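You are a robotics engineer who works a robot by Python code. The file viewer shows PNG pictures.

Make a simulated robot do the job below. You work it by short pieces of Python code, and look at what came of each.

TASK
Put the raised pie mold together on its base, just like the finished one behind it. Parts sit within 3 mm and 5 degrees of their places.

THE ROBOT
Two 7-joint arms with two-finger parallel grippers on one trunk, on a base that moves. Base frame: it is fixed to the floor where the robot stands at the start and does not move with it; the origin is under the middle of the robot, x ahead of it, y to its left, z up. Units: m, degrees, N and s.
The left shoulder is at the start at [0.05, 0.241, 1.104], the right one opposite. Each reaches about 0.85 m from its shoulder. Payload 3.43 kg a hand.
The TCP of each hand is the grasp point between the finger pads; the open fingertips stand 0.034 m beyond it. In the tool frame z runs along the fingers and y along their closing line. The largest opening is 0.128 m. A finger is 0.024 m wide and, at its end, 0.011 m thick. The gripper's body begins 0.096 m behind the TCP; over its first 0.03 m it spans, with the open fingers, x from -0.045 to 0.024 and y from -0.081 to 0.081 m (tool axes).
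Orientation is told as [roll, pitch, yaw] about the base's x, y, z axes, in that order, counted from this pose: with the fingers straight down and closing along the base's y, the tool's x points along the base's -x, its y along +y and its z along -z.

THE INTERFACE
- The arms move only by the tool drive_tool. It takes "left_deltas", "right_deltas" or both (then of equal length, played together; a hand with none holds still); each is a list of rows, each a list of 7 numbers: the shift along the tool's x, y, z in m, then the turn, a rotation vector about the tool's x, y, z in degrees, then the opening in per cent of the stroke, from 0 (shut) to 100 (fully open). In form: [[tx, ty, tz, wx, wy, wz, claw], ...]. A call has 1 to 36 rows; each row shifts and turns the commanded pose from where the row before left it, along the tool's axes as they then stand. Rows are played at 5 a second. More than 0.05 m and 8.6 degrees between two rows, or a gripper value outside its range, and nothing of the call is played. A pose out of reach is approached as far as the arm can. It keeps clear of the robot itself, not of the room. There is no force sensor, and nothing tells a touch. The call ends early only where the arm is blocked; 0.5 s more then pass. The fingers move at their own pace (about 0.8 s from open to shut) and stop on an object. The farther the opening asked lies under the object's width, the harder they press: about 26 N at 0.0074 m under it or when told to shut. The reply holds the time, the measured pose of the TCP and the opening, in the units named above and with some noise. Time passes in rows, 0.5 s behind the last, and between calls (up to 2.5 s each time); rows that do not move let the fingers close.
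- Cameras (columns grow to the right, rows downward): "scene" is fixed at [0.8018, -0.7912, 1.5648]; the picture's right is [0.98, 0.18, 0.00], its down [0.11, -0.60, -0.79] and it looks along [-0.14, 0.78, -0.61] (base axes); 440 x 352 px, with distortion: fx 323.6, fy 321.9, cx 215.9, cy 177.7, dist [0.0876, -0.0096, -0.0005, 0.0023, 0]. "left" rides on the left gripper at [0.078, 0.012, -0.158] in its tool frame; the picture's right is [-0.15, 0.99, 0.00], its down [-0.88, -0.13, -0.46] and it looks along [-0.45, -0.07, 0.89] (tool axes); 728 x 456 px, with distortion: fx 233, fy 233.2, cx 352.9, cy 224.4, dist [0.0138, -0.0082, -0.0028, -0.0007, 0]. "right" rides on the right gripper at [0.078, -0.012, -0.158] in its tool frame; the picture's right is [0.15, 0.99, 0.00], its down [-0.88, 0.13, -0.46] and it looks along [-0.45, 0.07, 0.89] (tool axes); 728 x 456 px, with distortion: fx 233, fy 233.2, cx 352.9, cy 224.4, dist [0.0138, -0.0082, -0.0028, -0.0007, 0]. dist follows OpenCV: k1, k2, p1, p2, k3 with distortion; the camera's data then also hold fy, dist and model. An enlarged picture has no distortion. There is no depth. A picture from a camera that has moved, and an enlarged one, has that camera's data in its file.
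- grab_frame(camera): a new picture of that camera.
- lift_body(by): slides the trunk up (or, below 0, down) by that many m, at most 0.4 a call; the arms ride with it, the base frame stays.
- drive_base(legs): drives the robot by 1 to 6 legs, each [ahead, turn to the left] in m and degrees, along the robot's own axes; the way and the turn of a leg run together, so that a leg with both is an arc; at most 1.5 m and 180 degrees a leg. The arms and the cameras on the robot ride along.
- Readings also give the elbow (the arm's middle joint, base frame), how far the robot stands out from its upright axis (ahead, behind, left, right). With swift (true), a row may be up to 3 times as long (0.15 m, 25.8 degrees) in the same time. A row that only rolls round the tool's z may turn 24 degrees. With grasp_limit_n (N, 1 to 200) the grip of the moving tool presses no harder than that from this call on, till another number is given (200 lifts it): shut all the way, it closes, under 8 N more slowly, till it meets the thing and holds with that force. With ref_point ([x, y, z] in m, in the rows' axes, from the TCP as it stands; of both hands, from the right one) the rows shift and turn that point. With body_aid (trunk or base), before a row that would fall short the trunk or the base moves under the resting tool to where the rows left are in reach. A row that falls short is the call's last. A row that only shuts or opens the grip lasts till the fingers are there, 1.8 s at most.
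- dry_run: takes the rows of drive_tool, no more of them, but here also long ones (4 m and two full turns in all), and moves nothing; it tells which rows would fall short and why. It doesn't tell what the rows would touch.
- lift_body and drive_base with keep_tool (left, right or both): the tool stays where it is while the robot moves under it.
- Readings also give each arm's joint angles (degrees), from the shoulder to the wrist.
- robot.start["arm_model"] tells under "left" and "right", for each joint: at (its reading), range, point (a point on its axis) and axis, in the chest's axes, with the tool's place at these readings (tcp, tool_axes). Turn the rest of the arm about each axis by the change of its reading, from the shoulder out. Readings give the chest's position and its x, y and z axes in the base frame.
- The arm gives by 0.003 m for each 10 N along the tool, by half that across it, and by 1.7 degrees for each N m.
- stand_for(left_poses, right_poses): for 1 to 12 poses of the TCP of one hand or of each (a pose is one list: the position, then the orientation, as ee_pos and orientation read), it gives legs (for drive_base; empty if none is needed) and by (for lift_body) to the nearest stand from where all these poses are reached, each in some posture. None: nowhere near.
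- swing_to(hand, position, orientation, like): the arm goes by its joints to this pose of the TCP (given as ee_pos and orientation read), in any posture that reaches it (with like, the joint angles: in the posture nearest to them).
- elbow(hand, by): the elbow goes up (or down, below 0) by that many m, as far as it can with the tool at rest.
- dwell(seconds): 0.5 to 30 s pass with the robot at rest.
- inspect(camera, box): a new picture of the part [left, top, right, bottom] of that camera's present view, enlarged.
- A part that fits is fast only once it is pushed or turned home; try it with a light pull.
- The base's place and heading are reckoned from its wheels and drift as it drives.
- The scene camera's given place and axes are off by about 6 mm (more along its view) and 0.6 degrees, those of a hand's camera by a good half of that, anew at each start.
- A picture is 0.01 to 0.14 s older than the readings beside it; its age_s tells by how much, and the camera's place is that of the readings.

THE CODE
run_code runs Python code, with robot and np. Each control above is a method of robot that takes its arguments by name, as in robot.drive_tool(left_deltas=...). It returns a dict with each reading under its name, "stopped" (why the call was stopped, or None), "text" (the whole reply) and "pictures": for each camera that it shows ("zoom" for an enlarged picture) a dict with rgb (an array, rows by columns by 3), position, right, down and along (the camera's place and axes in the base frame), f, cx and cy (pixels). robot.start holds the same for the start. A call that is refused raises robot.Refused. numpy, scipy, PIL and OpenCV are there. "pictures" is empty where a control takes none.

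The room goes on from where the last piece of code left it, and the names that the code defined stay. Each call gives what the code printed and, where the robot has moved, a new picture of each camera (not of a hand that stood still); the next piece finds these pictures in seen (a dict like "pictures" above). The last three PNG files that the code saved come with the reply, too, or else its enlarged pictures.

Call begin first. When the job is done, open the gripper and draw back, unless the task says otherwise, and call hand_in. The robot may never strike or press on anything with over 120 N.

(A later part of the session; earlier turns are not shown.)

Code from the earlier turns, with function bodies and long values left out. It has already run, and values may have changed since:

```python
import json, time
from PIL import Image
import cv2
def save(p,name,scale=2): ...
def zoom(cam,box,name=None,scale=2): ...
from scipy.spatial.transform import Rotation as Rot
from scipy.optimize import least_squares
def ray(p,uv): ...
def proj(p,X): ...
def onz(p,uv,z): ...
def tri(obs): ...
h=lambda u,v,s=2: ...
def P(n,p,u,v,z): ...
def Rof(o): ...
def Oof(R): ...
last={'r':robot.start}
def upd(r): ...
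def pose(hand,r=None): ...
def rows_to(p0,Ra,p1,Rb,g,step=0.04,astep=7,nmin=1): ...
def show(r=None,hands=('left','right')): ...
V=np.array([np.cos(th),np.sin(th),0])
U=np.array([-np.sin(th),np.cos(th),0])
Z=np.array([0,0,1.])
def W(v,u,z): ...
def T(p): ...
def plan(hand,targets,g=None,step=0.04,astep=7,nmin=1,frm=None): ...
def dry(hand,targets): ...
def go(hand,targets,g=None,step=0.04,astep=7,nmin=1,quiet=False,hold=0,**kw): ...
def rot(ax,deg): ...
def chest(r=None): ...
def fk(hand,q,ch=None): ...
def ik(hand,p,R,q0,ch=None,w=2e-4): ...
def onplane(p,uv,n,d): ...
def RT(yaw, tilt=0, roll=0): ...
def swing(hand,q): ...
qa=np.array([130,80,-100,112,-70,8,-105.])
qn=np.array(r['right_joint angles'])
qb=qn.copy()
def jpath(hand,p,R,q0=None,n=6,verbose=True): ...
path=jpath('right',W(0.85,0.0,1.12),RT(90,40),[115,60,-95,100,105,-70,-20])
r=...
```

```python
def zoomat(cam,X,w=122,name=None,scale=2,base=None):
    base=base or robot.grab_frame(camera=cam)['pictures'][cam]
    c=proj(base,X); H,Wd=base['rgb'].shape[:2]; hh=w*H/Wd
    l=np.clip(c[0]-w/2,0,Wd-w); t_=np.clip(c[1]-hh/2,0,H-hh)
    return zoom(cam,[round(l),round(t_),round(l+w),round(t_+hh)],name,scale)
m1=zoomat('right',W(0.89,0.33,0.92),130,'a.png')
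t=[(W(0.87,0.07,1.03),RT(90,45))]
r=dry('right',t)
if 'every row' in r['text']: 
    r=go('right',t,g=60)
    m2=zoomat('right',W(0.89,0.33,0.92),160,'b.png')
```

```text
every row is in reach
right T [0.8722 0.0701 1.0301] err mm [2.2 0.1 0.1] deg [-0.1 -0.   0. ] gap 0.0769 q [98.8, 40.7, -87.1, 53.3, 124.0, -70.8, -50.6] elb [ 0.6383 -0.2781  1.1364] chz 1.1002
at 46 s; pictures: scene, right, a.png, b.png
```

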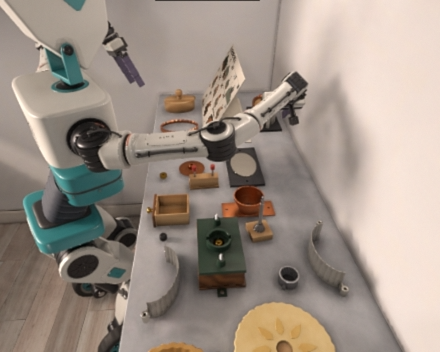

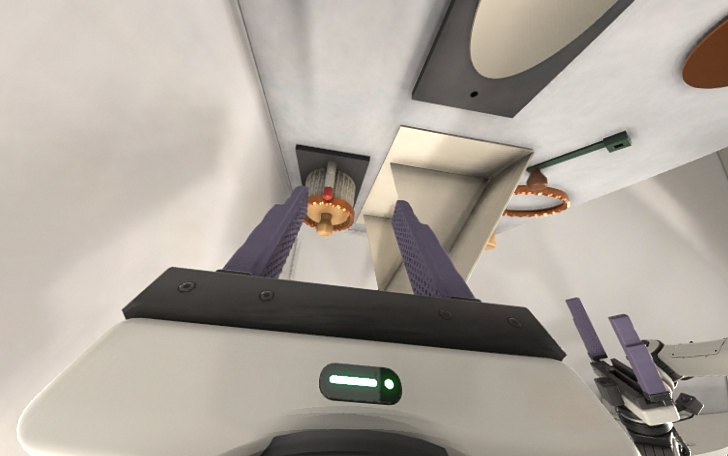

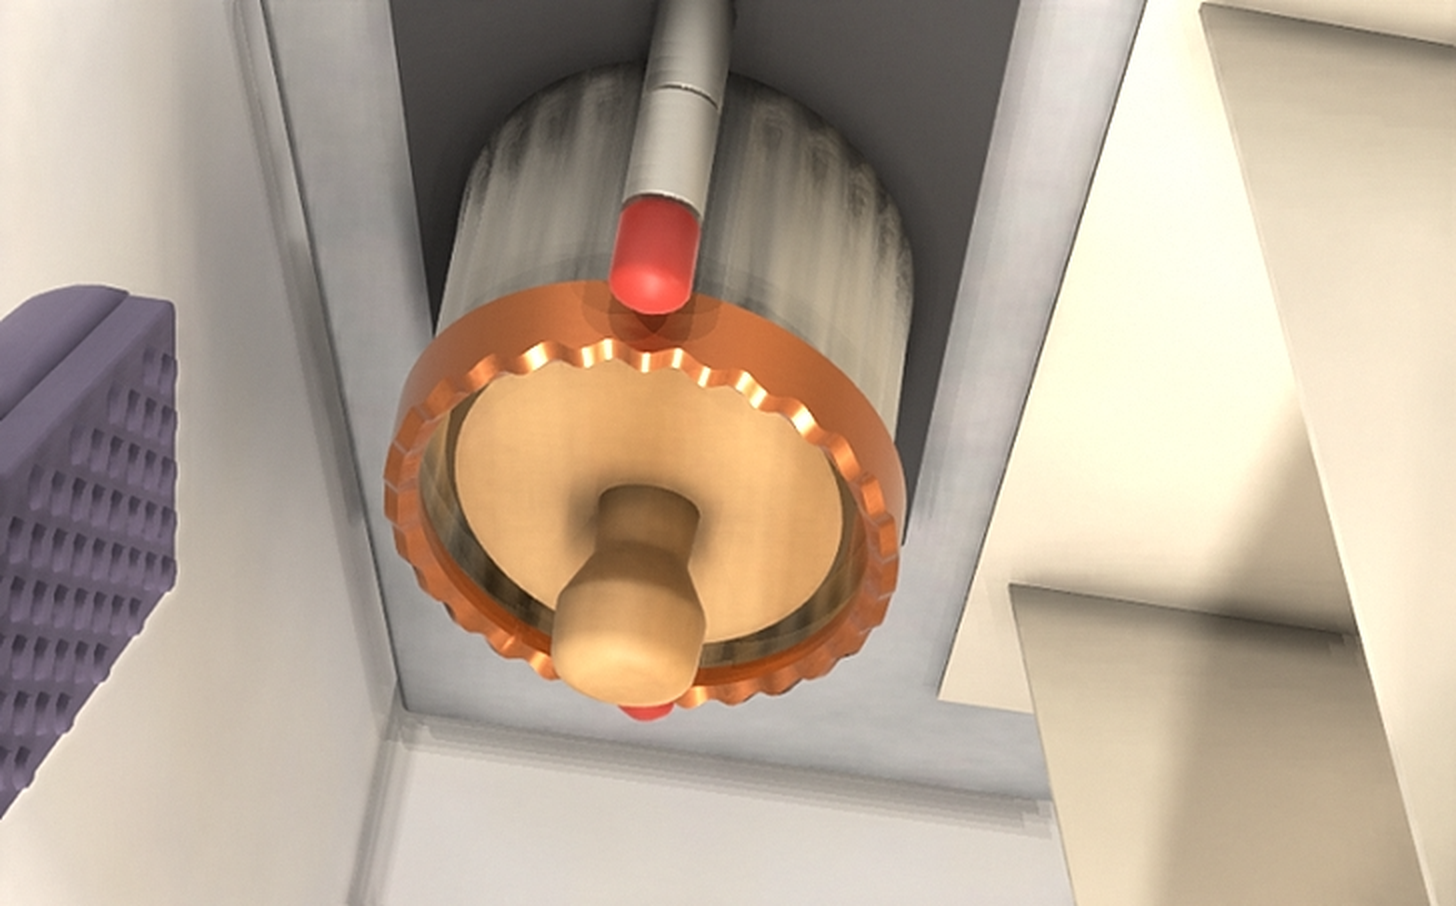

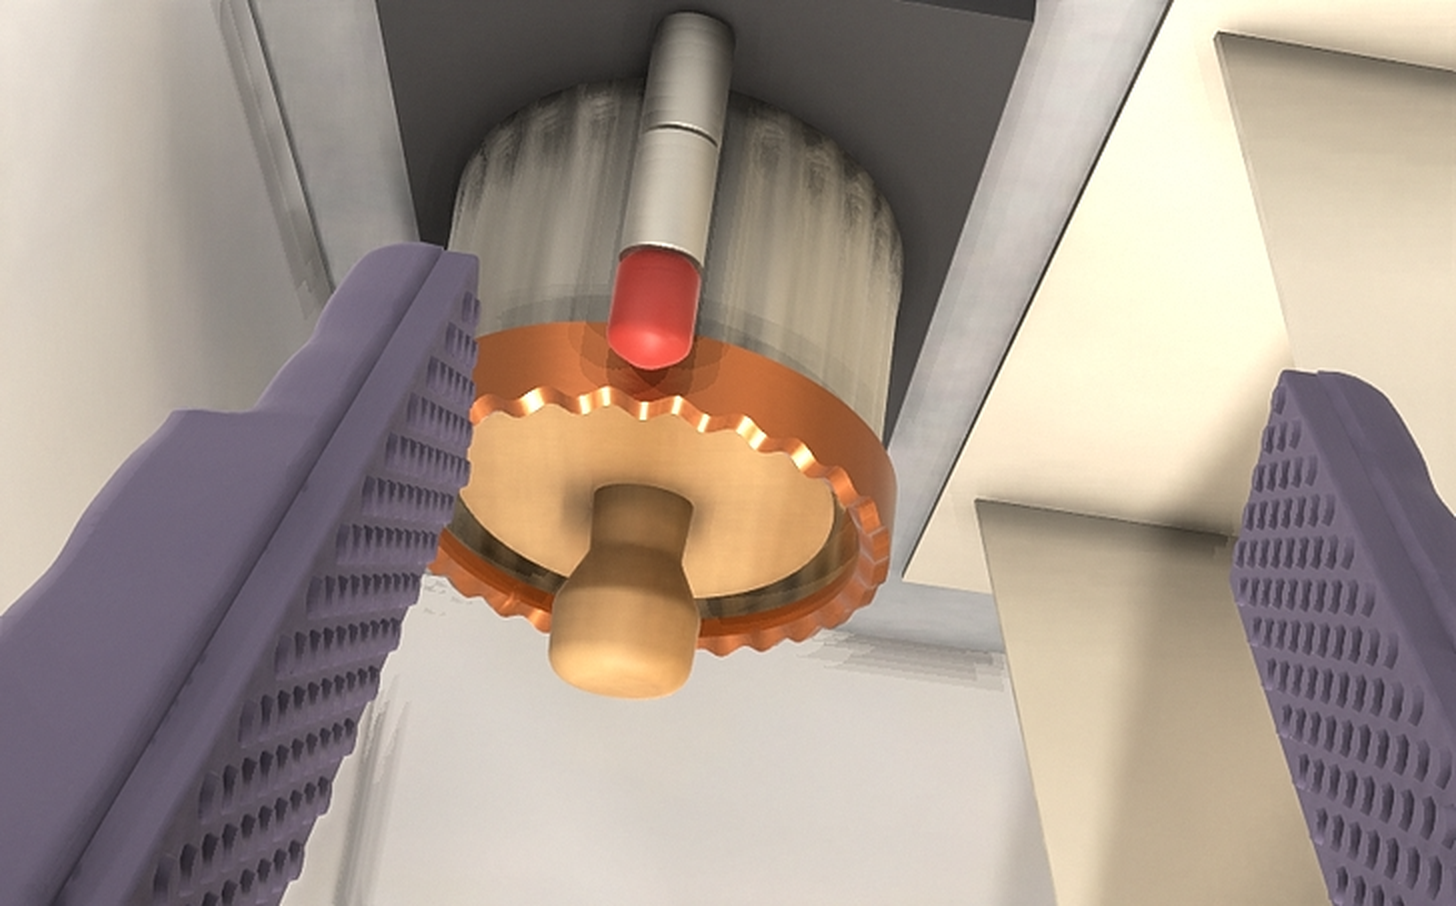

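```python
Hm=W(0.746,-0.108,0.875);Hp=W(0.746,0.084,0.875)
cal=[]
def calshot():
    upd(robot.dwell(seconds=0.5))
    b=robot.grab_frame(camera='right')['pictures']['right']
    d={'full':b,'pose':pose('right'),'z':[]}
    for X in (Hm,Hp):
        c=proj(b,X)
        d['z'].append(zoomat('right',X,122,base=b) if (10<c[0]<718 and 8<c[1]<290) else None)
    cal.append(d)
poses=[(W(0.76,-0.01,1.03),RT(90,15)),(W(0.745,-0.02,0.95),RT(90,12)),(W(0.745,0.0,1.0),RT(90,0)),(W(0.72,-0.02,0.99),RT(50,8)),(W(0.73,-0.03,1.0),RT(0,0)),(W(0.74,-0.03,1.06),RT(30,10)),(W(0.76,-0.02,1.0),RT(130,8)),(W(0.77,-0.04,1.0),RT(175,0)),(W(0.76,-0.02,1.02),RT(90,10,20)),(W(0.73,-0.02,1.0),RT(90,10,-18))]
r=dry('right',poses)
```

```text
every row is in reach
at 46 s; pictures: scene
```

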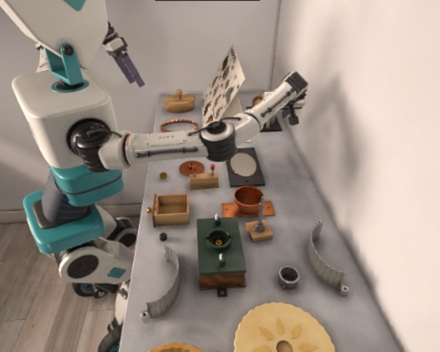

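```python
for i,ps in enumerate(poses):
    go('right',[ps],g=100)
    calshot()
def sheet(ims,cols,name,w=364):
    ims=[im if im is not None else np.zeros((456,728,3),np.uint8) for im in ims]
    hh=int(w*ims[0].shape[0]/ims[0].shape[1])
    rows=(len(ims)+cols-1)//cols
    out=np.zeros((rows*hh,cols*w,3),np.uint8)
    for i,im in enumerate(ims):
        out[(i//cols)*hh:(i//cols+1)*hh,(i%cols)*w:(i%cols+1)*w]=cv2.resize(im,(w,hh),interpolation=cv2.INTER_AREA)
    Image.fromarray(out).save(name)
sheet([z['rgb'] if z else None for d in cal for z in d['z']],4,'a.png')
sheet([d['full']['rgb'] for d in cal],3,'b.png',485)
```

```text
right T [ 0.7602 -0.0118  1.0328] err mm [ 0.2 -1.8  2.8] deg [0.1  0.1  0.13] gap 0.1277 q [113.6, 48.6, -96.2, 83.2, 110.7, -89.7, -24.9] elb [ 0.6195 -0.3264  1.19  ] chz 1.1
right T [ 0.7429 -0.0208  0.9523] err mm [-2.1 -0.8  2.3] deg [0.2  0.1  0.22] gap 0.1277 q [107.2, 52.6, -99.5, 93.0, 105.1, -82.3, -21.3] elb [ 0.6173 -0.3443  1.1598] chz 1.1031
right T [0.7439 0.0001 1.0025] err mm [-1.1  0.1  2.5] deg [-0.   0.1  0.2] gap 0.1277 q [113.7, 38.3, -101.8, 80.6, 107.7, -96.2, -19.8] elb [ 0.6295 -0.2737  1.1987] chz 1.1018
right T [ 0.721  -0.0208  0.9892] err mm [ 1.  -0.8 -0.8] deg [ 0. -0. -0.] gap 0.1277 q [116.7, 49.3, -103.6, 98.6, 104.4, -87.2, 26.9] elb [ 0.6128 -0.3312  1.1951] chz 1.1017
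right T [ 0.7307 -0.031   1.0012] err mm [ 0.7 -1.   1.2] deg [ 0.1  0.1 -0.2] gap 0.1277 q [119.3, 43.7, -108.6, 88.3, 110.8, -93.1, 71.1] elb [ 0.6166 -0.3068  1.2116] chz 1.103
right T [ 0.7388 -0.0268  1.0597] err mm [-1.2  3.2 -0.3] deg [-0.39 -0.11 -0.07] gap 0.1277 q [124.2, 46.0, -103.5, 91.2, 106.6, -94.0, 42.9] elb [ 0.6058 -0.3228  1.2289] chz 1.1004
right T [ 0.7609 -0.0197  1.001 ] err mm [0.9 0.3 1. ] deg [ 0.22  0.05 -0.01] gap 0.1277 q [108.7, 43.8, -95.7, 77.1, 109.1, -96.8, -66.1] elb [ 0.6286 -0.2968  1.1779] chz 1.1047
right T [ 0.7701 -0.0397  1.    ] err mm [0.1 0.3 0. ] deg [-0.11 -0.09 -0.  ] gap 0.1277 q [110.1, 43.6, -96.7, 79.3, 102.8, -99.9, -110.0] elb [ 0.6282 -0.2982  1.1799] chz 1.1
right T [ 0.7597 -0.0193  1.0198] err mm [-0.3  0.7 -0.2] deg [ 0.    0.1  -0.18] gap 0.1277 q [115.7, 52.3, -98.4, 103.4, 89.9, -85.2, -8.3] elb [ 0.6108 -0.3474  1.1894] chz 1.1023
right T [ 0.73   -0.0193  1.0008] err mm [0.  0.7 0.8] deg [0.3  0.39 0.07] gap 0.1277 q [105.3, 44.3, -93.2, 72.7, 119.5, -101.0, -29.6] elb [ 0.6303 -0.2982  1.1635] chz 1.1023
at 69 s; pictures: scene, right, a.png, b.png
```

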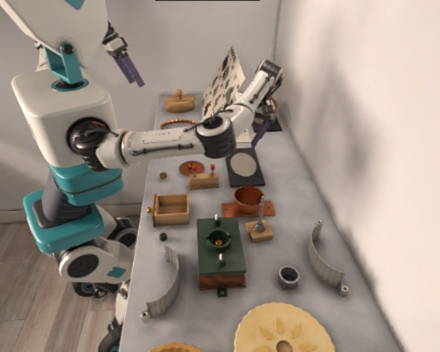

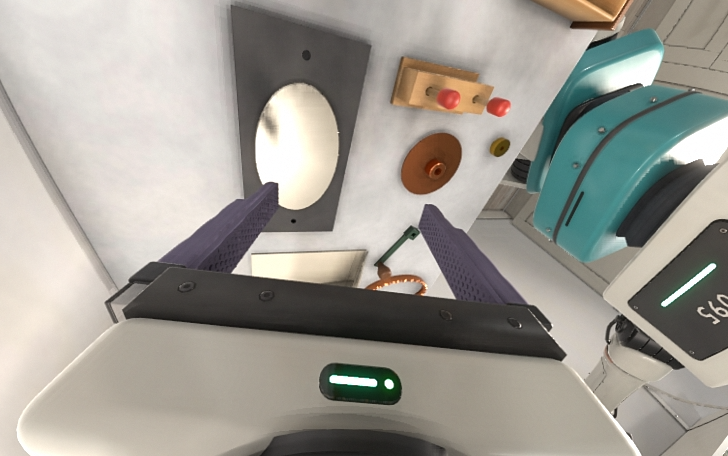

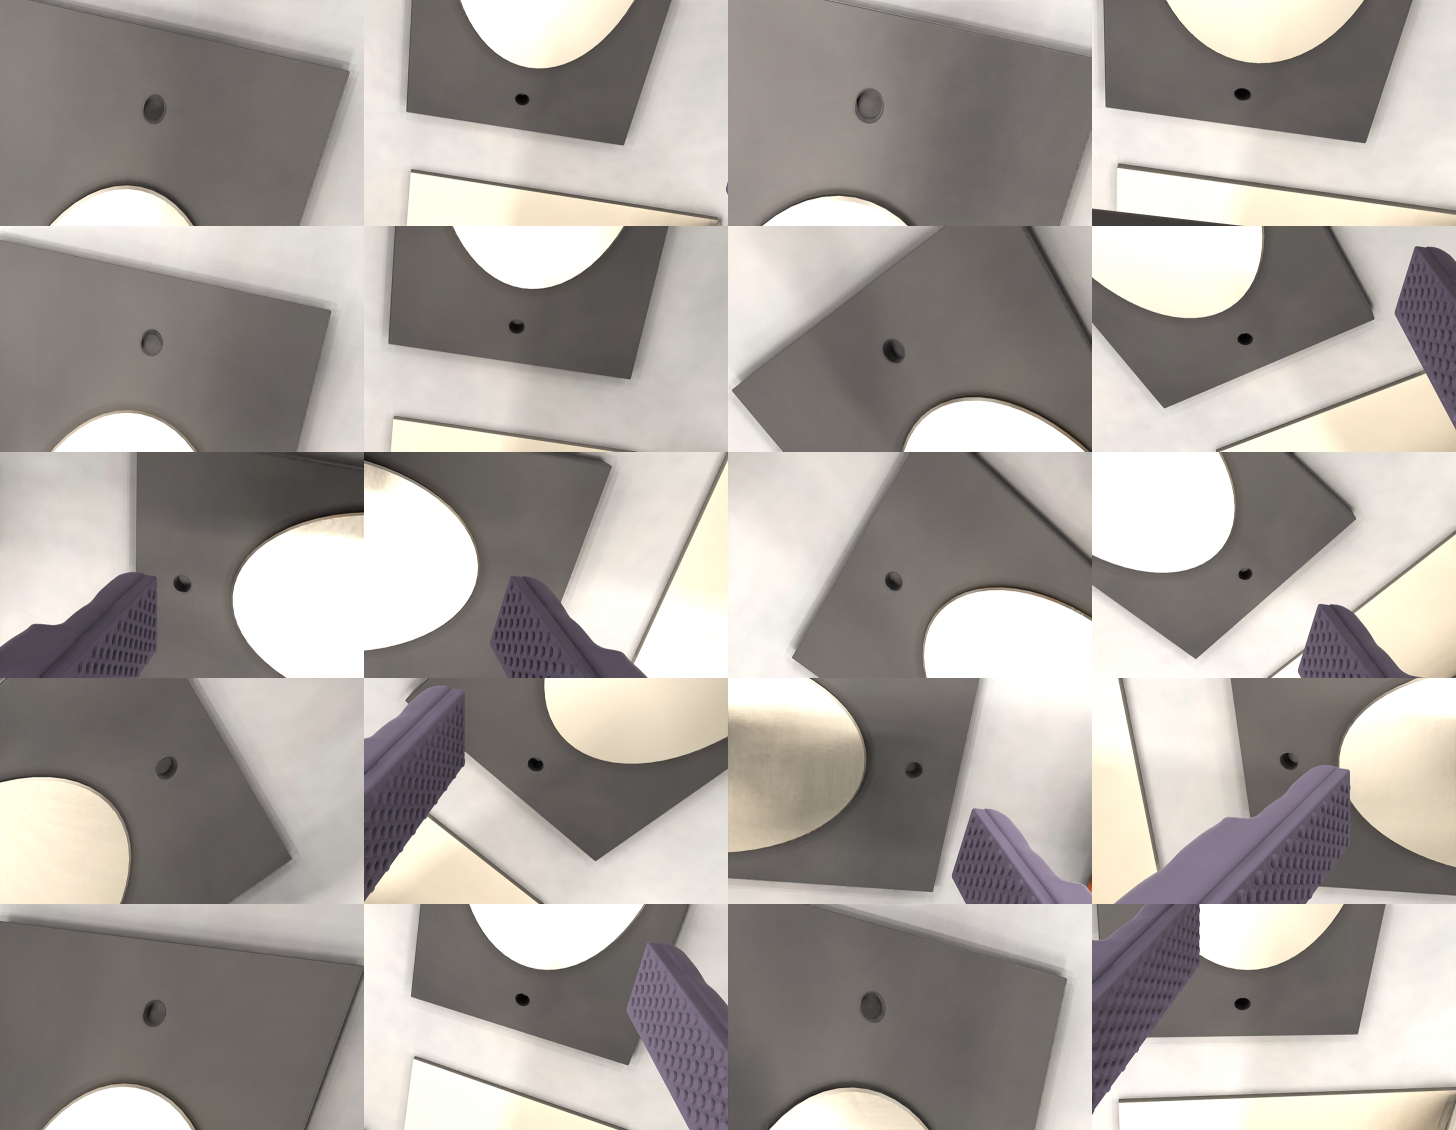

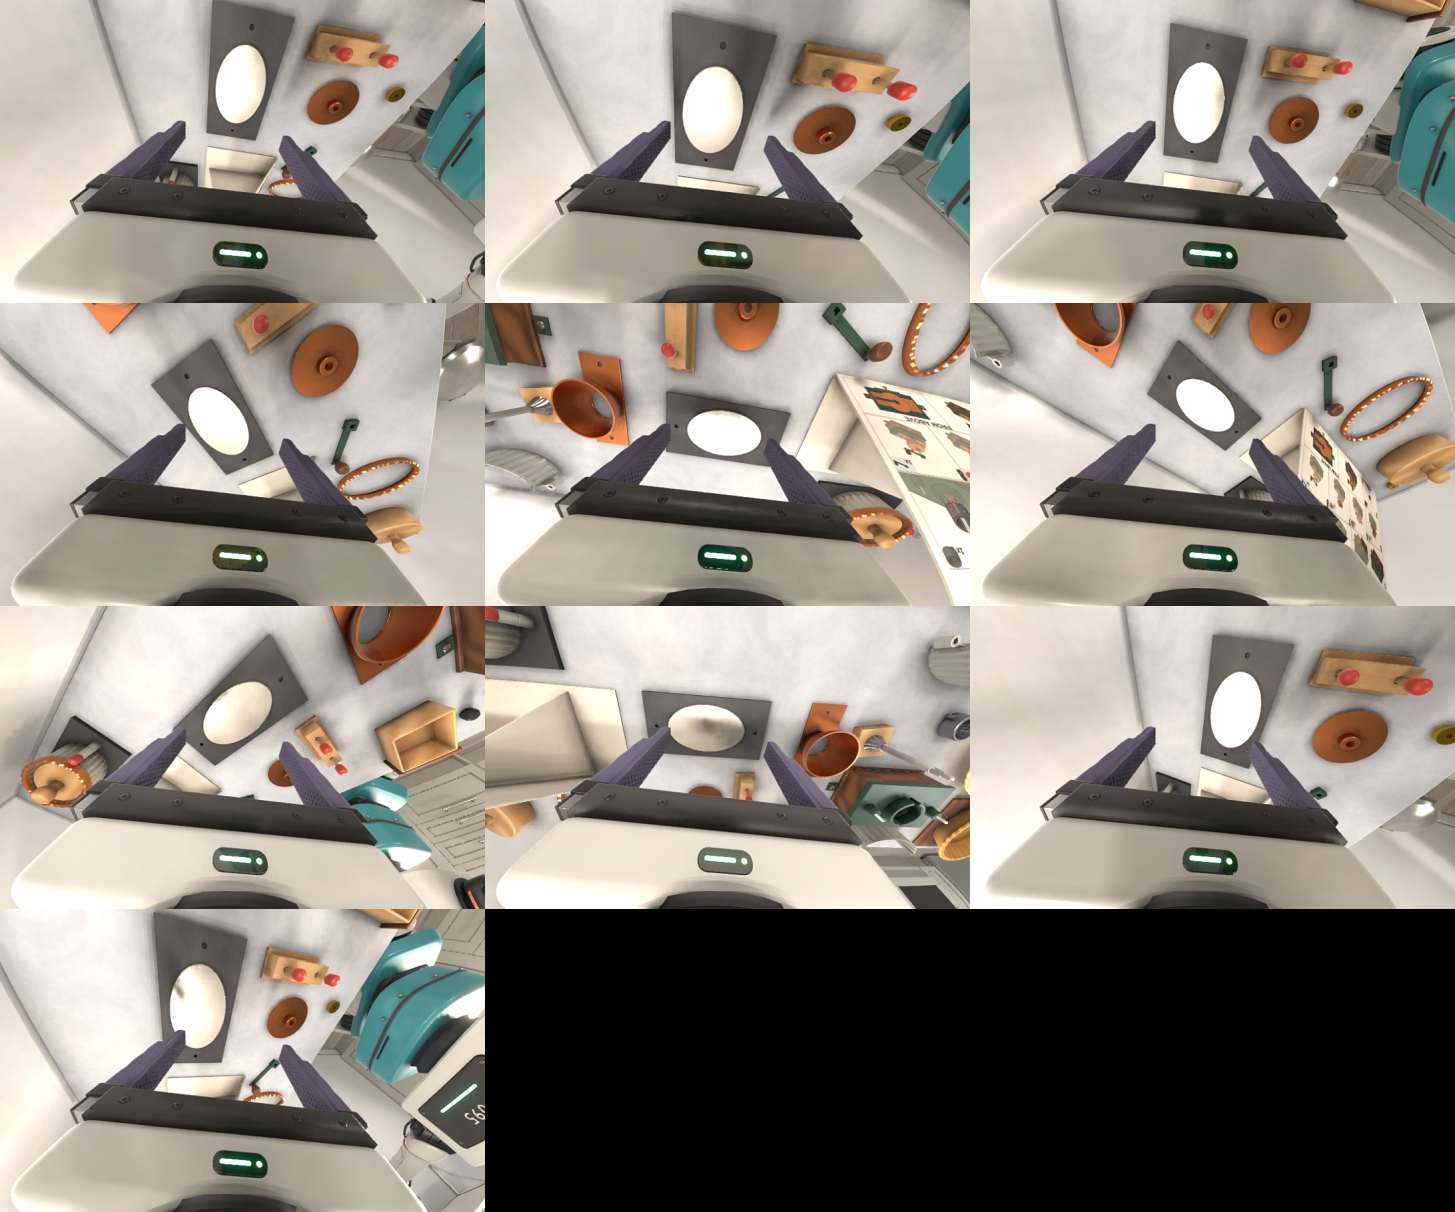

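```python
from scipy.ndimage import map_coordinates, gaussian_filter
from scipy.optimize import minimize
init=[(154,108),(158,99),(141,105),(150,94),(151,116),(152,100),(165,124),(153,113),(182,131),None,(165,129),(153,122),(166,90),(171,86),(185,92),(196,83),(154,109),(158,95),(144,102),(150,99)]
def gray(p,s=1.0): return gaussian_filter(p['rgb'].astype(float).mean(2),s)
def circ(C,r,n=60):
    a=np.linspace(0,2*np.pi,n,endpoint=False); return C+r*(np.cos(a)[:,None]*V+np.sin(a)[:,None]*U)
def samp(g,uv): return map_coordinates(g,[uv[:,1],uv[:,0]],order=1,mode='nearest')
def fitcirc(p,uv,z,r0,dr=0.00018,sign=1,span=0.0008,rspan=0.0005):
    g=np.log(gray(p,0.8)+15); C0=onz(p,uv,z)
    def sc(x):
        C=C0+x[0]*V+x[1]*U
        d=(samp(g,proj(p,circ(C,x[2]+dr)))-samp(g,proj(p,circ(C,x[2]-dr))))
        d=np.abs(d) if sign==0 else d*sign
        return -np.mean(np.sign(d)*np.sqrt(np.abs(d)))
    best=min(([a,b,c] for a in np.linspace(-span,span,7) for b in np.linspace(-span,span,7) for c in np.linspace(r0-rspan,r0+rspan,5)),key=sc)
    s=minimize(lambda y:sc(y/1000),np.array(best)*1000,method='Nelder-Mead',options=dict(xatol=1e-3,initial_simplex=np.array(best)*1000+np.r_[np.zeros((1,3)),np.eye(3)*0.15]))
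    x=s.x/1000; C=C0+x[0]*V+x[1]*U
    return proj(p,C),x[2],C
obs=[];ims=[]
for i,c in enumerate(init):
    if c is None: continue
    p=cal[i//2]['z'][i%2]
    uv,r_,C=fitcirc(p,(c[0]*2+.5,c[1]*2+.5),0.875,0.0037)
    obs.append((p,uv,i%2)); print(i,T(C),round(r_*1000,2))
    im=cv2.resize(p['rgb'][int(uv[1])-45:int(uv[1])+45,int(uv[0])-45:int(uv[0])+45],None,fx=3,fy=3,interpolation=cv2.INTER_CUBIC)
    for q in proj(p,circ(C,r_,24)): cv2.circle(im,(int((q[0]-int(uv[0])+45.5)*3),int((q[1]-int(uv[1])+45.5)*3)),1,(0,255,0),-1)
    ims.append(im)
sheet(ims,5,'a.png',270)
def corr(p,x):
    Rc=np.c_[p['right'],p['down'],p['along']]
    Rn=Rc@Rot.from_rotvec(x[3:6]).as_matrix()
    q=dict(p); q['position']=p['position']+Rc@x[:3]; q['right'],q['down'],q['along']=Rn.T
    return q
def res(x):
    o=[]
    for p,uv,k in obs:
        q=corr(p,x); X=x[6+3*k:9+3*k]
        o+=list((proj(q,X)-uv)/q['f']*((X-q['position'])@q['along'])*1000)
    return np.r_[o,x[:3]/0.003*0.3,x[3:6]/0.006*0.3]
s=least_squares(res,np.r_[np.zeros(6),Hm,Hp],x_scale=0.001)
print(s.x[:3]*1000,np.degrees(s.x[3:6]),T(s.x[6:9]),T(s.x[9:12]),np.linalg.norm(s.x[6:9]-s.x[9:12]));print(s.fun.round(2))
```

```text
0 [ 0.7553 -0.1077  0.875 ] 3.79
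1 [0.7592 0.0775 0.875 ] 3.44
2 [ 0.7564 -0.1077  0.875 ] 3.72
3 [0.7602 0.0747 0.875 ] 3.39
4 [ 0.7564 -0.1054  0.875 ] 3.8
5 [0.7602 0.0796 0.875 ] 3.62
6 [ 0.7537 -0.1082  0.875 ] 3.77
7 [0.7577 0.0772 0.875 ] 3.43
8 [ 0.7543 -0.1076  0.875 ] 3.69
10 [ 0.7556 -0.1099  0.875 ] 3.78
11 [0.7596 0.0765 0.875 ] 3.58
12 [ 0.7557 -0.1083  0.875 ] 3.74
13 [0.7594 0.0767 0.875 ] 3.5
14 [ 0.7555 -0.1084  0.875 ] 3.62
15 [0.7595 0.0758 0.875 ] 3.66
16 [ 0.7555 -0.1079  0.875 ] 3.84
17 [0.7593 0.0781 0.875 ] 3.45
18 [ 0.757  -0.1084  0.875 ] 3.75
19 [0.7609 0.0761 0.875 ] 3.44
[ 2.0829 -4.8914 -5.5807] [-0.3506 -0.2086 -0.2069] [ 0.7558 -0.1127  0.8622] [0.7596 0.0814 0.8642] 0.19420370087881136
[-0.94 -0.67 -0.94  0.16  0.57 -0.39  0.57 -0.07  0.94 -0.54  0.76 -0.77 -0.36  0.29 -1.08 -0.36 -1.17  0.37  0.96  0.51  0.57  0.86 -1.02  0.15
 -0.65 -0.1  -0.16 -0.31 -0.31  0.1   0.97  0.2   0.46 -0.3   0.06  0.62  0.78  0.21  0.21 -0.49 -0.56 -0.31 -0.18 -0.18]
at 69 s; pictures: a.png
```

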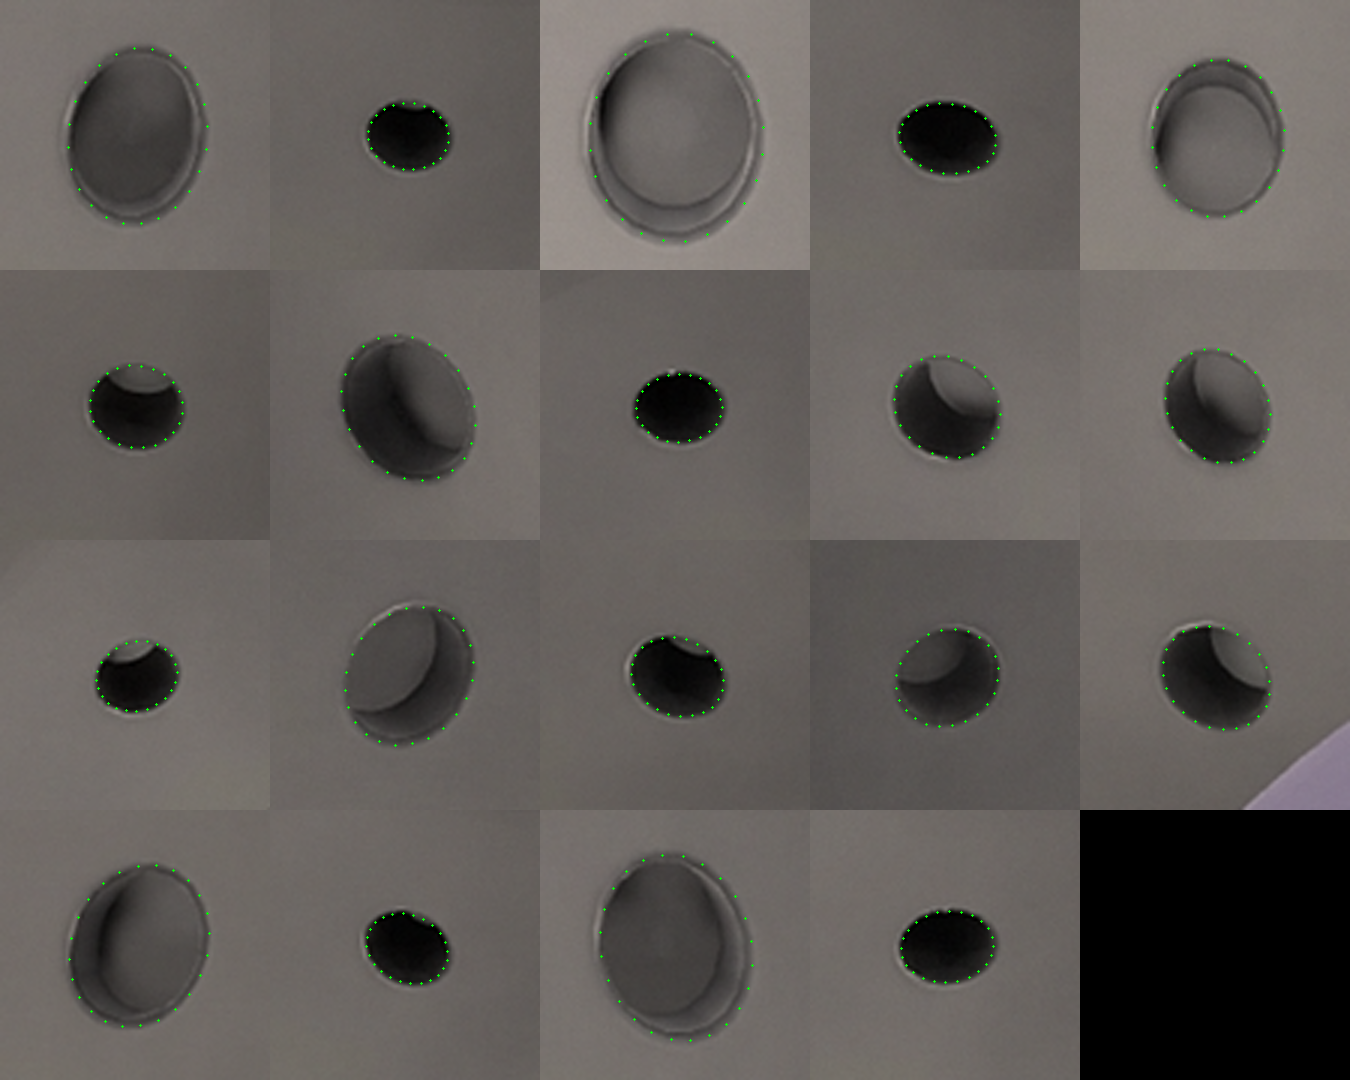

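```python
go('right',[(W(0.755,-0.02,1.02),RT(90,12))])
upd(robot.dwell(seconds=0.5))
def tool2w(x,hand='right',r=None):
    p,R=pose(hand,r); return p+np.array(x)@R.T
fa=zoom('right',[240,170,316,218],'a.png',1.5)
fb=zoom('right',[390,192,466,240],'b.png',1.5)
g=last['r']['right_finger_gap']
for f_,sg in ((fa,-1),(fb,1)):
    pts=tool2w([[0.012,sg*g/2,0.034],[-0.012,sg*g/2,0.034]])
    print(proj(f_,pts)*1.5,proj(corr(f_,s.x),pts)*1.5,f_['f'])
fpose=pose('right')
```

```text
right T [ 0.7561 -0.0204  1.0189] err mm [ 1.1 -0.4 -1.1] deg [0.2  0.1  0.12] gap 0.1277 q [111.0, 49.3, -94.4, 85.4, 107.7, -91.4, -23.4] elb [ 0.6216 -0.3281  1.1821] chz 1.1041
[[595.6752 130.3579]
 [592.427  497.8332]] [[603.6109 203.4755]
 [600.1485 556.5653]] 2200.6
[[540.7675 114.2537]
 [434.5182 453.2279]] [[494.9237 182.6576]
 [392.2961 509.0743]] 2200.6
at 71 s; pictures: scene, right, a.png, b.png
```

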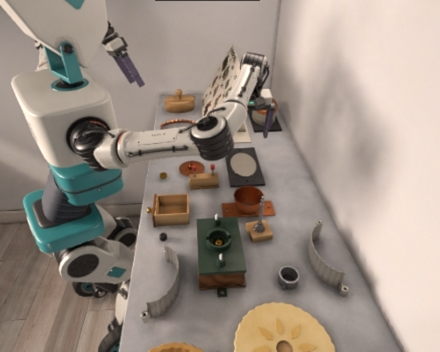

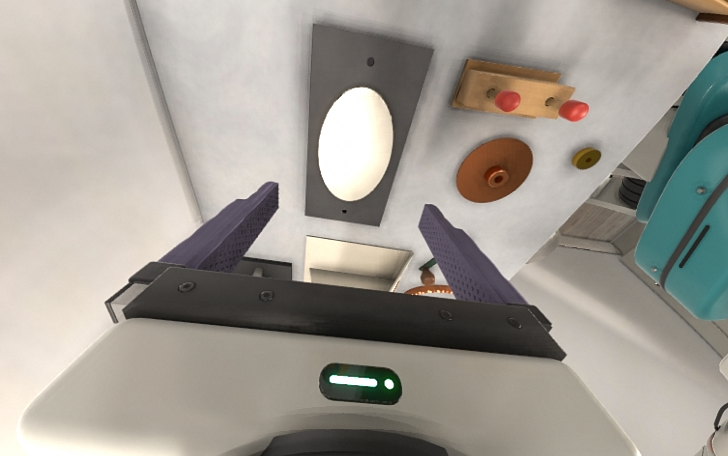

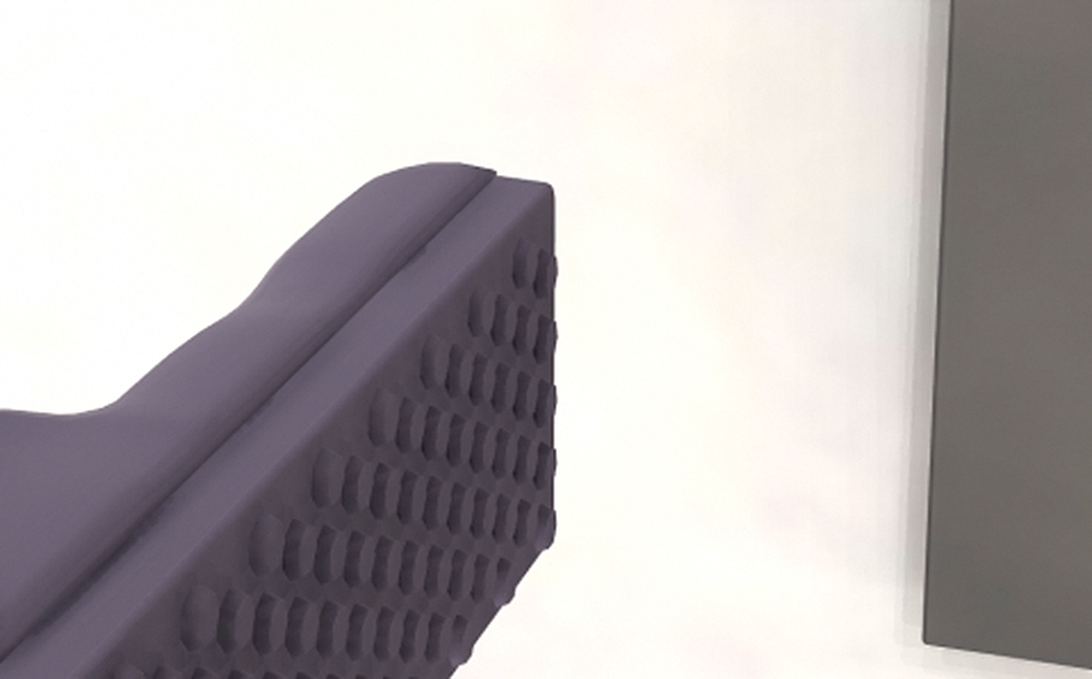

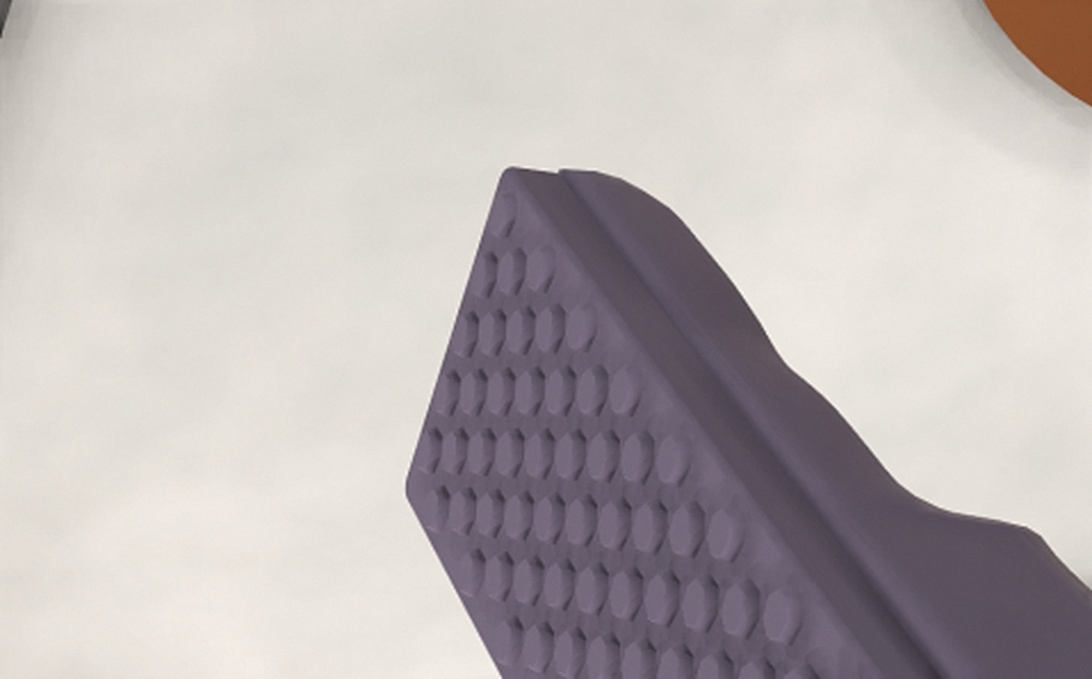

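```python
fobs=[(fa,h(553,183,1.5),[0.012,-1]),(fa,h(553,545,1.5),[-0.012,-1]),(fb,h(508,165,1.5),[0.012,1]),(fb,h(404,492,1.5),[-0.012,1])]
def res2(x,wf=2):
    o=list(res(x[:12]))
    for p,uv,(a,sg) in fobs:
        q=corr(p,x); X=fpose[0]+fpose[1]@np.array([a,sg*(0.1277/2+0.0004),0.034+x[12]])
        o+=list(wf*(proj(q,X)-uv)/q['f']*((X-q['position'])@q['along'])*1000)
    return np.r_[o,(x[8]-x[11])*1000*2,x[12]*1000*1.5]
s2=least_squares(res2,np.r_[s.x,0],x_scale=0.001)
print(s2.x[:3]*1000,np.degrees(s2.x[3:6]),T(s2.x[6:9]),T(s2.x[9:12]),np.linalg.norm(s2.x[6:9]-s2.x[9:12]),s2.x[12]);print(s2.fun.round(2))
J=s2.jac;print(np.sqrt(np.diag(np.linalg.inv(J.T@J)))*0.7*1000)
```

```text
[ 4.9832 -1.9941 -1.4835] [ 0.1831 -0.7137 -0.0663] [ 0.7546 -0.111   0.8652] [0.7596 0.0801 0.8653] 0.19110656266271878 -0.0003511394009271167
[-1.06 -0.72 -0.65 -0.19 -0.12 -0.84  0.1   0.08  0.78 -0.9   0.61 -1.04 -0.84  0.32 -1.27 -0.15 -1.31  0.13  1.43  0.59  0.99  0.56 -1.18  0.53
 -0.7  -0.09 -0.84  0.92 -0.75  0.32  0.97 -0.29  1.24 -0.46 -0.33  0.91  0.12  0.17  0.5  -0.2  -0.15  0.16 -0.62 -0.06  0.75 -0.22  0.82 -0.27
 -0.16 -0.34  0.03  0.87 -0.14 -0.53]
[0.7211 0.8025 0.6141 3.409  2.8122 2.1128 0.3473 0.4151 1.1467 0.3827 0.5375 1.159  0.4333]
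at 71 s; pictures: none, as the robot has not moved
```

```python
CAL={'right':s2.x[:6].copy(),'left':np.zeros(6),'scene':np.zeros(6)}
def big(cam,box,k=4):
    full=robot.grab_frame(camera=cam)['pictures'][cam]
    H,Wd=full['rgb'].shape[:2]
    l,t_,r_,b_=box; tw,thh=Wd/k,H/k
    nx=max(1,int(np.ceil((r_-l-8)/(tw-8)))); ny=max(1,int(np.ceil((b_-t_-8)/(thh-8))))
    xs=np.linspace(l,r_-tw,nx) if nx>1 else [(l+r_-tw)/2]; ys=np.linspace(t_,b_-thh,ny) if ny>1 else [(t_+b_-thh)/2]
    F=full['f']*k; cx=(full['cx']-l)*k; cy=(full['cy']-t_)*k; size=(int((r_-l)*k),int((b_-t_)*k))
    acc=np.zeros((size[1],size[0],3));ws=np.zeros((size[1],size[0]))
    for x in xs:
        for y in ys:
            x0=int(np.clip(round(x),0,Wd-round(tw))); y0=int(np.clip(round(y),0,H-round(thh)))
            z=zoom(cam,[x0,y0,x0+round(tw),y0+round(thh)])
            a=F/z['f']; M=np.array([[a,0,cx-a*z['cx']],[0,a,cy-a*z['cy']]])
            hh,ww=z['rgb'].shape[:2]
            w=np.minimum(np.minimum.outer(np.minimum(np.arange(hh),np.arange(hh)[::-1]),np.minimum(np.arange(ww),np.arange(ww)[::-1]))-1.5,12).clip(0).astype(np.float32)
            w=cv2.warpAffine(w,M,size); im=cv2.warpAffine(z['rgb'].astype(np.float32),M,size,flags=cv2.INTER_CUBIC,borderMode=cv2.BORDER_REPLICATE)
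            acc+=im*w[...,None];ws+=w
    p={k_:z[k_] for k_ in ('position','right','down','along')}
    p.update(f=F,cx=cx,cy=cy,rgb=np.clip(acc/np.maximum(ws,1e-6)[...,None],0,255).astype(np.uint8))
    p=corr(p,CAL[cam]); p['raw']={k_:z[k_] for k_ in ('position','right','down','along')}
    if cam!='scene': p['tool']=pose(cam)
    return p
def boxof(cam,X,m=12):
    full=corr(robot.grab_frame(camera=cam)['pictures'][cam],CAL[cam]); c=proj(full,X).reshape(-1,2);H,Wd=full['rgb'].shape[:2]
    return [max(0,int(c[:,0].min()-m)),max(0,int(c[:,1].min()-m)),min(Wd,int(c[:,0].max()+m)),min(H,int(c[:,1].max()+m))]
def draw(p,curves,name,scale=1,crop=None,rad=1):
    im=p['rgb']
    o=np.zeros(2)
    if crop is not None:
        crop=[int(c) for c in crop]; crop=[max(0,crop[0]),max(0,crop[1]),crop[2],crop[3]]
        im=im[crop[1]:crop[3],crop[0]:crop[2]];o=np.array(crop[:2])
    im=cv2.resize(im,None,fx=scale,fy=scale,interpolation=cv2.INTER_CUBIC) if scale!=1 else im.copy()
    cols=[(0,255,0),(255,0,255),(0,120,255),(255,0,0),(0,255,255),(255,200,0)]
    for i,c in enumerate(curves):
        c=np.array(c); uv=proj(p,c).reshape(-1,2) if c.shape[-1]==3 else c.reshape(-1,2)
        for q in uv:
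            q=((q-o+.5)*scale-.5)
            if np.all(np.abs(q)<1e4): cv2.circle(im,(int(round(q[0]*16)),int(round(q[1]*16))),int(rad*16),cols[i%6],-1,cv2.LINE_AA,4)
    if name: Image.fromarray(im).save(name)
    return im
t0=time.time()
b0=big('right',[290,10,450,240],5); save(b0,'a.png',1); print(time.time()-t0)
```

```text
10.258466958999634
at 71 s; pictures: a.png
```

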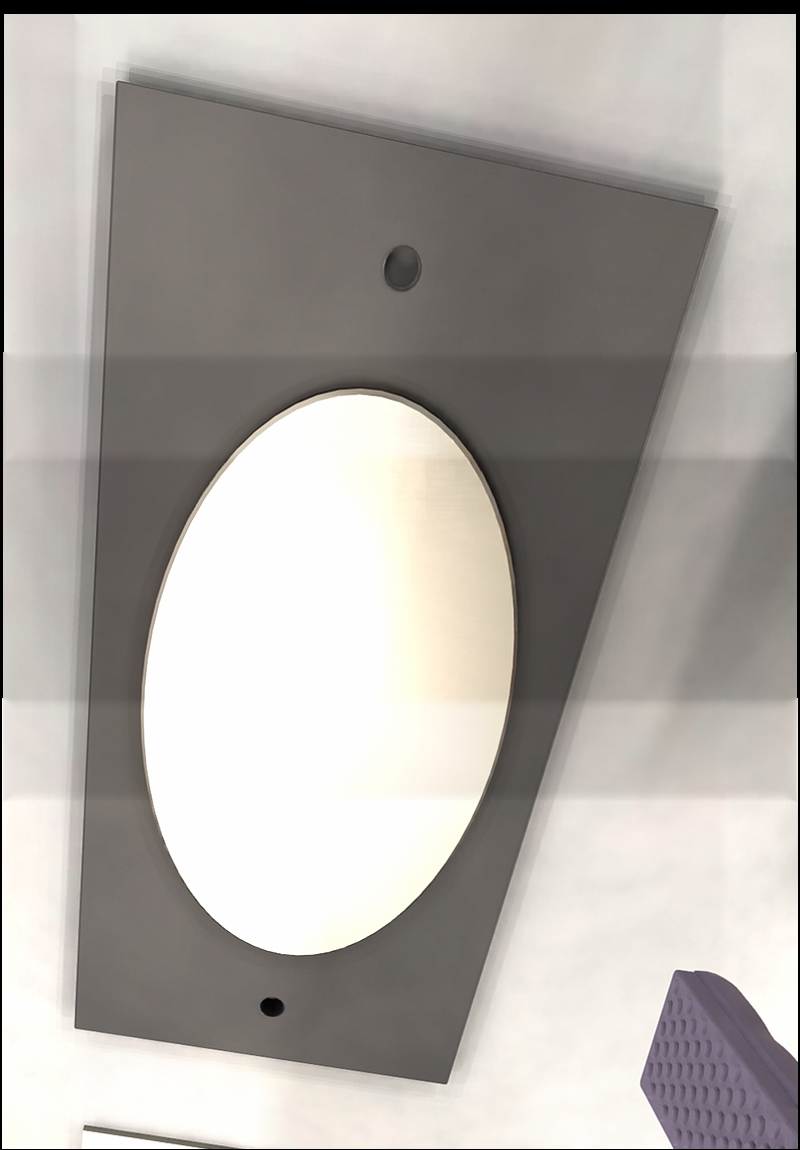

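```python
def big(cam,box,k=4):
    full=robot.grab_frame(camera=cam)['pictures'][cam]
    H,Wd=full['rgb'].shape[:2]
    l,t_,r_,b_=box; tw,thh=Wd/k,H/k
    nx=max(1,int(np.ceil((r_-l-10)/(tw-10)))); ny=max(1,int(np.ceil((b_-t_-10)/(thh-10))))
    xs=np.linspace(l,r_-tw,nx) if nx>1 else [(l+r_-tw)/2]; ys=np.linspace(t_,b_-thh,ny) if ny>1 else [(t_+b_-thh)/2]
    F=full['f']*k; cx=(full['cx']-l)*k; cy=(full['cy']-t_)*k; size=(int((r_-l)*k),int((b_-t_)*k))
    acc=np.zeros((size[1],size[0],3));ws=np.zeros((size[1],size[0]))
    for x in xs:
        for y in ys:
            x0=int(np.clip(round(x),0,Wd-round(tw))); y0=int(np.clip(round(y),0,H-round(thh)))
            z=zoom(cam,[x0,y0,x0+round(tw),y0+round(thh)])
            ref=full['rgb'][y0:y0+round(thh),x0:x0+round(tw)].astype(float).mean(2)
            sm=cv2.resize(z['rgb'],ref.shape[::-1],interpolation=cv2.INTER_AREA).astype(float).mean(2)
            ok=(ref<225)&(sm<225)&(ref>30); gain=np.median(ref[ok]/np.maximum(sm[ok],1)) if ok.sum()>50 else 1
            a=F/z['f']; M=np.array([[a,0,cx-a*z['cx']],[0,a,cy-a*z['cy']]])
            hh,ww=z['rgb'].shape[:2]
            w=(np.minimum.outer(np.minimum(np.arange(hh),np.arange(hh)[::-1]),np.minimum(np.arange(ww),np.arange(ww)[::-1]))-1.5).clip(0).astype(np.float32)
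            w=cv2.warpAffine(w,M,size); im=cv2.warpAffine(z['rgb'].astype(np.float32)*np.float32(gain),M,size,flags=cv2.INTER_CUBIC,borderMode=cv2.BORDER_REPLICATE)
            acc+=im*w[...,None];ws+=w
    p={k_:z[k_] for k_ in ('position','right','down','along')}
    p.update(f=F,cx=cx,cy=cy,rgb=np.clip(acc/np.maximum(ws,1e-6)[...,None],0,255).astype(np.uint8))
    p=corr(p,CAL[cam]); p['raw']={k_:z[k_] for k_ in ('position','right','down','along')}
    p['valid']=cv2.erode((ws>0.5).astype(np.uint8),np.ones((5,5)))
    if cam!='scene': p['tool']=pose(cam)
    return p
TM=np.c_[V,U,Z]
def frame(x):
    # x: v,u,z (m), tilt about v, tilt about u, yaw (deg) -> origin, axes
    return TM@np.array(x[:3]), TM@Rot.from_euler('xyz',x[3:6],degrees=True).as_matrix()
def xf(F,P): return F[0]+np.array(P)@F[1].T
def seg(a,b,n): return np.linspace(a,b,n)
def ell(a,b,z,t0=0,t1=360,n=72,c=(0,0)):
    t=np.radians(np.linspace(t0,t1,n)); return np.c_[c[0]+b*np.cos(t),c[1]+a*np.sin(t),np.full(n,z)]
def findedges(p,curve,pol,rng,mask=None,thr=0.02,key='g'):
    if 'g' not in p: p['g']=np.log(gray(p,0.9)+25)
    uv=proj(p,curve); tg=np.gradient(uv,axis=0); tg/=np.linalg.norm(tg,axis=1,keepdims=True)
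    nr=np.c_[tg[:,1],-tg[:,0]]
    ss=np.arange(-rng-1,rng+1.01,0.5)
    prof=0
    for o in (-1.5,0,1.5):
        P_=uv[:,None]+ss[None,:,None]*nr[:,None]+o*tg[:,None]
        prof=prof+samp(p[key],P_.reshape(-1,2)).reshape(len(uv),-1)/3
    d=prof[:,4:]-prof[:,:-4]; sm=ss[2:-2]
    d=np.abs(d) if pol==0 else d*pol
    i=np.argmax(d*np.exp(-0.5*(sm/(rng*0.9))**2),1).clip(1,len(sm)-2); j=np.arange(len(uv))
    a,b,c=d[j,i-1],d[j,i],d[j,i+1]
    off=sm[i]+0.5*np.clip(0.5*(a-c)/np.minimum(a-2*b+c,-1e-9),-1,1)
    e=uv+off[:,None]*nr
    H,Wd=p['g'].shape
    ok=(b>thr)&(e[:,0]>3)&(e[:,1]>3)&(e[:,0]<Wd-4)&(e[:,1]<H-4)
    ii=(e[:,1].clip(0,H-1).astype(int),e[:,0].clip(0,Wd-1).astype(int))
    if 'valid' in p: ok&=p['valid'][ii]>0
    if mask is not None: ok&=mask[ii]>0
    return e,nr,ok
def fit(model,x0,sig,ranges=(12,6,3),verbose=True):
    # model(x) -> list of (picture, 3D curve, polarity); sig: prior sigma (0 = fixed)
    x0=np.array(x0,float);sig=np.array(sig,float);x=x0.copy();fr=sig>0
    for rng in ranges:
        M=model(x); E=[findedges(m[0],m[1],m[2],rng,m[0].get('mask')) for m in M]
        def f(y):
            xx=x0.copy();xx[fr]+=y*sig[fr]
            o=[((proj(m[0],m[1])-e)*nr).sum(1)[ok] for m,(e,nr,ok) in zip(model(xx),E)]
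            o=np.concatenate(o); c=max(rng/5,0.6)
            return np.r_[np.sign(o)*c*np.sqrt(np.log1p((o/c)**2))/1.5,y]
        s_=least_squares(f,(x-x0)[fr]/sig[fr]); x=x0.copy();x[fr]+=s_.x*sig[fr]
    M=model(x); rs=[((proj(m[0],m[1])-e)*nr).sum(1)[ok] for m,(e,nr,ok) in zip(M,E)]
    sd=np.zeros(len(x)); sd[fr]=np.sqrt(np.diag(np.linalg.inv(s_.jac.T@s_.jac)))*sig[fr]
    if verbose: print('med abs px',[(len(r_),round(float(np.median(np.abs(r_))),2)) if len(r_) else None for r_ in rs])
    return x,sd
def basecurves(d):
    Lh,Wh,hd,hr,a,b,hh=d
    return [(seg([Wh,-Lh*.97,0],[Wh,Lh*.97,0],40),0),(seg([Wh*.95,Lh,0],[-Wh*.95,Lh,0],20),0),(seg([-Wh,Lh*.97,0],[-Wh,-Lh*.97,0],40),0),(seg([-Wh*.95,-Lh,0],[Wh*.95,-Lh,0],20),0),
      (ell(hr,hr,0,n=24,c=(0,-hd)),0),(ell(hr,hr,0,n=24,c=(0,hd)),0),(ell(a,b,hh),0)]
for c in [(118,82),(717,210),(447,1083),(75,1027),(402,268),(272,1006)]: print(T(onz(b0,c,0.8652)))
for c in [(362,393),(300,954),(515,620),(143,700)]: print(T(onz(b0,c,0.868)))
b0=big('right',[290,10,450,240],5)
def mod(x):
    F=frame(x); return [(b0,xf(F,c),pol) for c,pol in basecurves(x[6:])]
xb,sd=fit(mod,[0.757,-0.0155,0.8652,0,0,-1.4,0.117,0.06,0.0955,0.0039,0.074,0.047,0.003],[.005,.005,.005,1,1,2,.005,.005,0,.001,.005,.005,.002],(40,20,10,5,3))
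print(xb,sd)
draw(b0,[m[1] for m in mod(xb)],'a.png');
```

```text
[ 0.8146 -0.1322  0.8652]
[ 0.6944 -0.129   0.8652]
[0.7004 0.1018 0.8652]
[0.821  0.0995 0.8652]
[ 0.755  -0.1107  0.8652]
[0.7601 0.0808 0.8652]
[ 0.7596 -0.0876  0.868 ]
[0.7541 0.0585 0.868 ]
[ 0.7151 -0.0455  0.868 ]
[ 0.8039 -0.0116  0.868 ]
med abs px [(40, 0.05), (20, 0.04), (40, 0.04), (20, 0.12), (24, 0.79), (24, 0.58), (72, 0.47)]
[ 0.7577 -0.0151  0.8661 -0.1063 -0.5965 -1.5492  0.1156  0.0603  0.0955  0.0037  0.0738  0.0466  0.0024] [0.0001 0.0002 0.0006 0.1785 0.2281 0.0343 0.0002 0.0001 0.     0.0001 0.0001 0.0001 0.0003]
at 71 s; pictures: a.png
```

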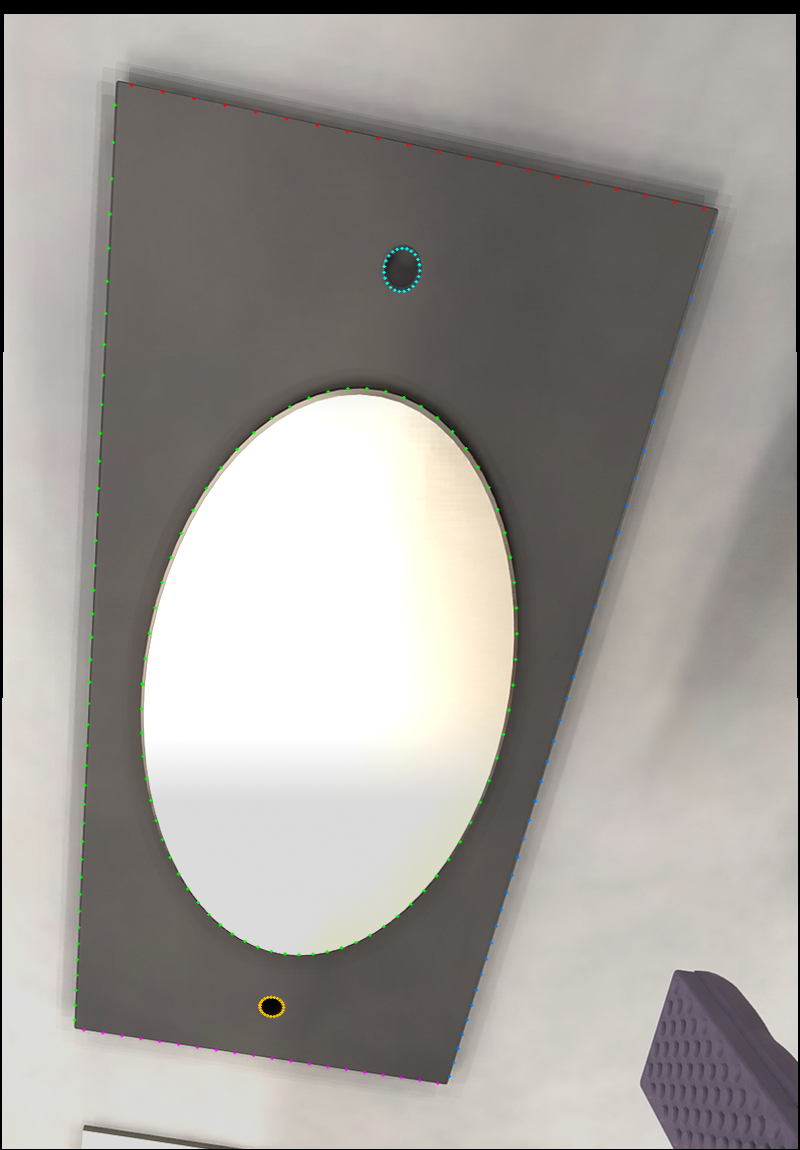

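```python
BD=xb[6:].copy(); BX=xb[:6].copy()
t=[(W(0.80,-0.10,1.10),RT(90,12)),(W(0.83,-0.40,1.09),RT(90,12))]
r=dry('right',t)
if 'every row' in r['text']: r=go('right',t)
```

```text
every row is in reach
right T [ 0.8308 -0.3995  1.087 ] err mm [ 0.8  0.5 -3. ] deg [0.4 0.  0.2] gap 0.1277 q [133.2, 67.7, -108.9, 42.2, 97.7, -115.4, -84.8] elb [ 0.5623 -0.429   1.1884] chz 1.1013
at 74 s; pictures: scene, right
```

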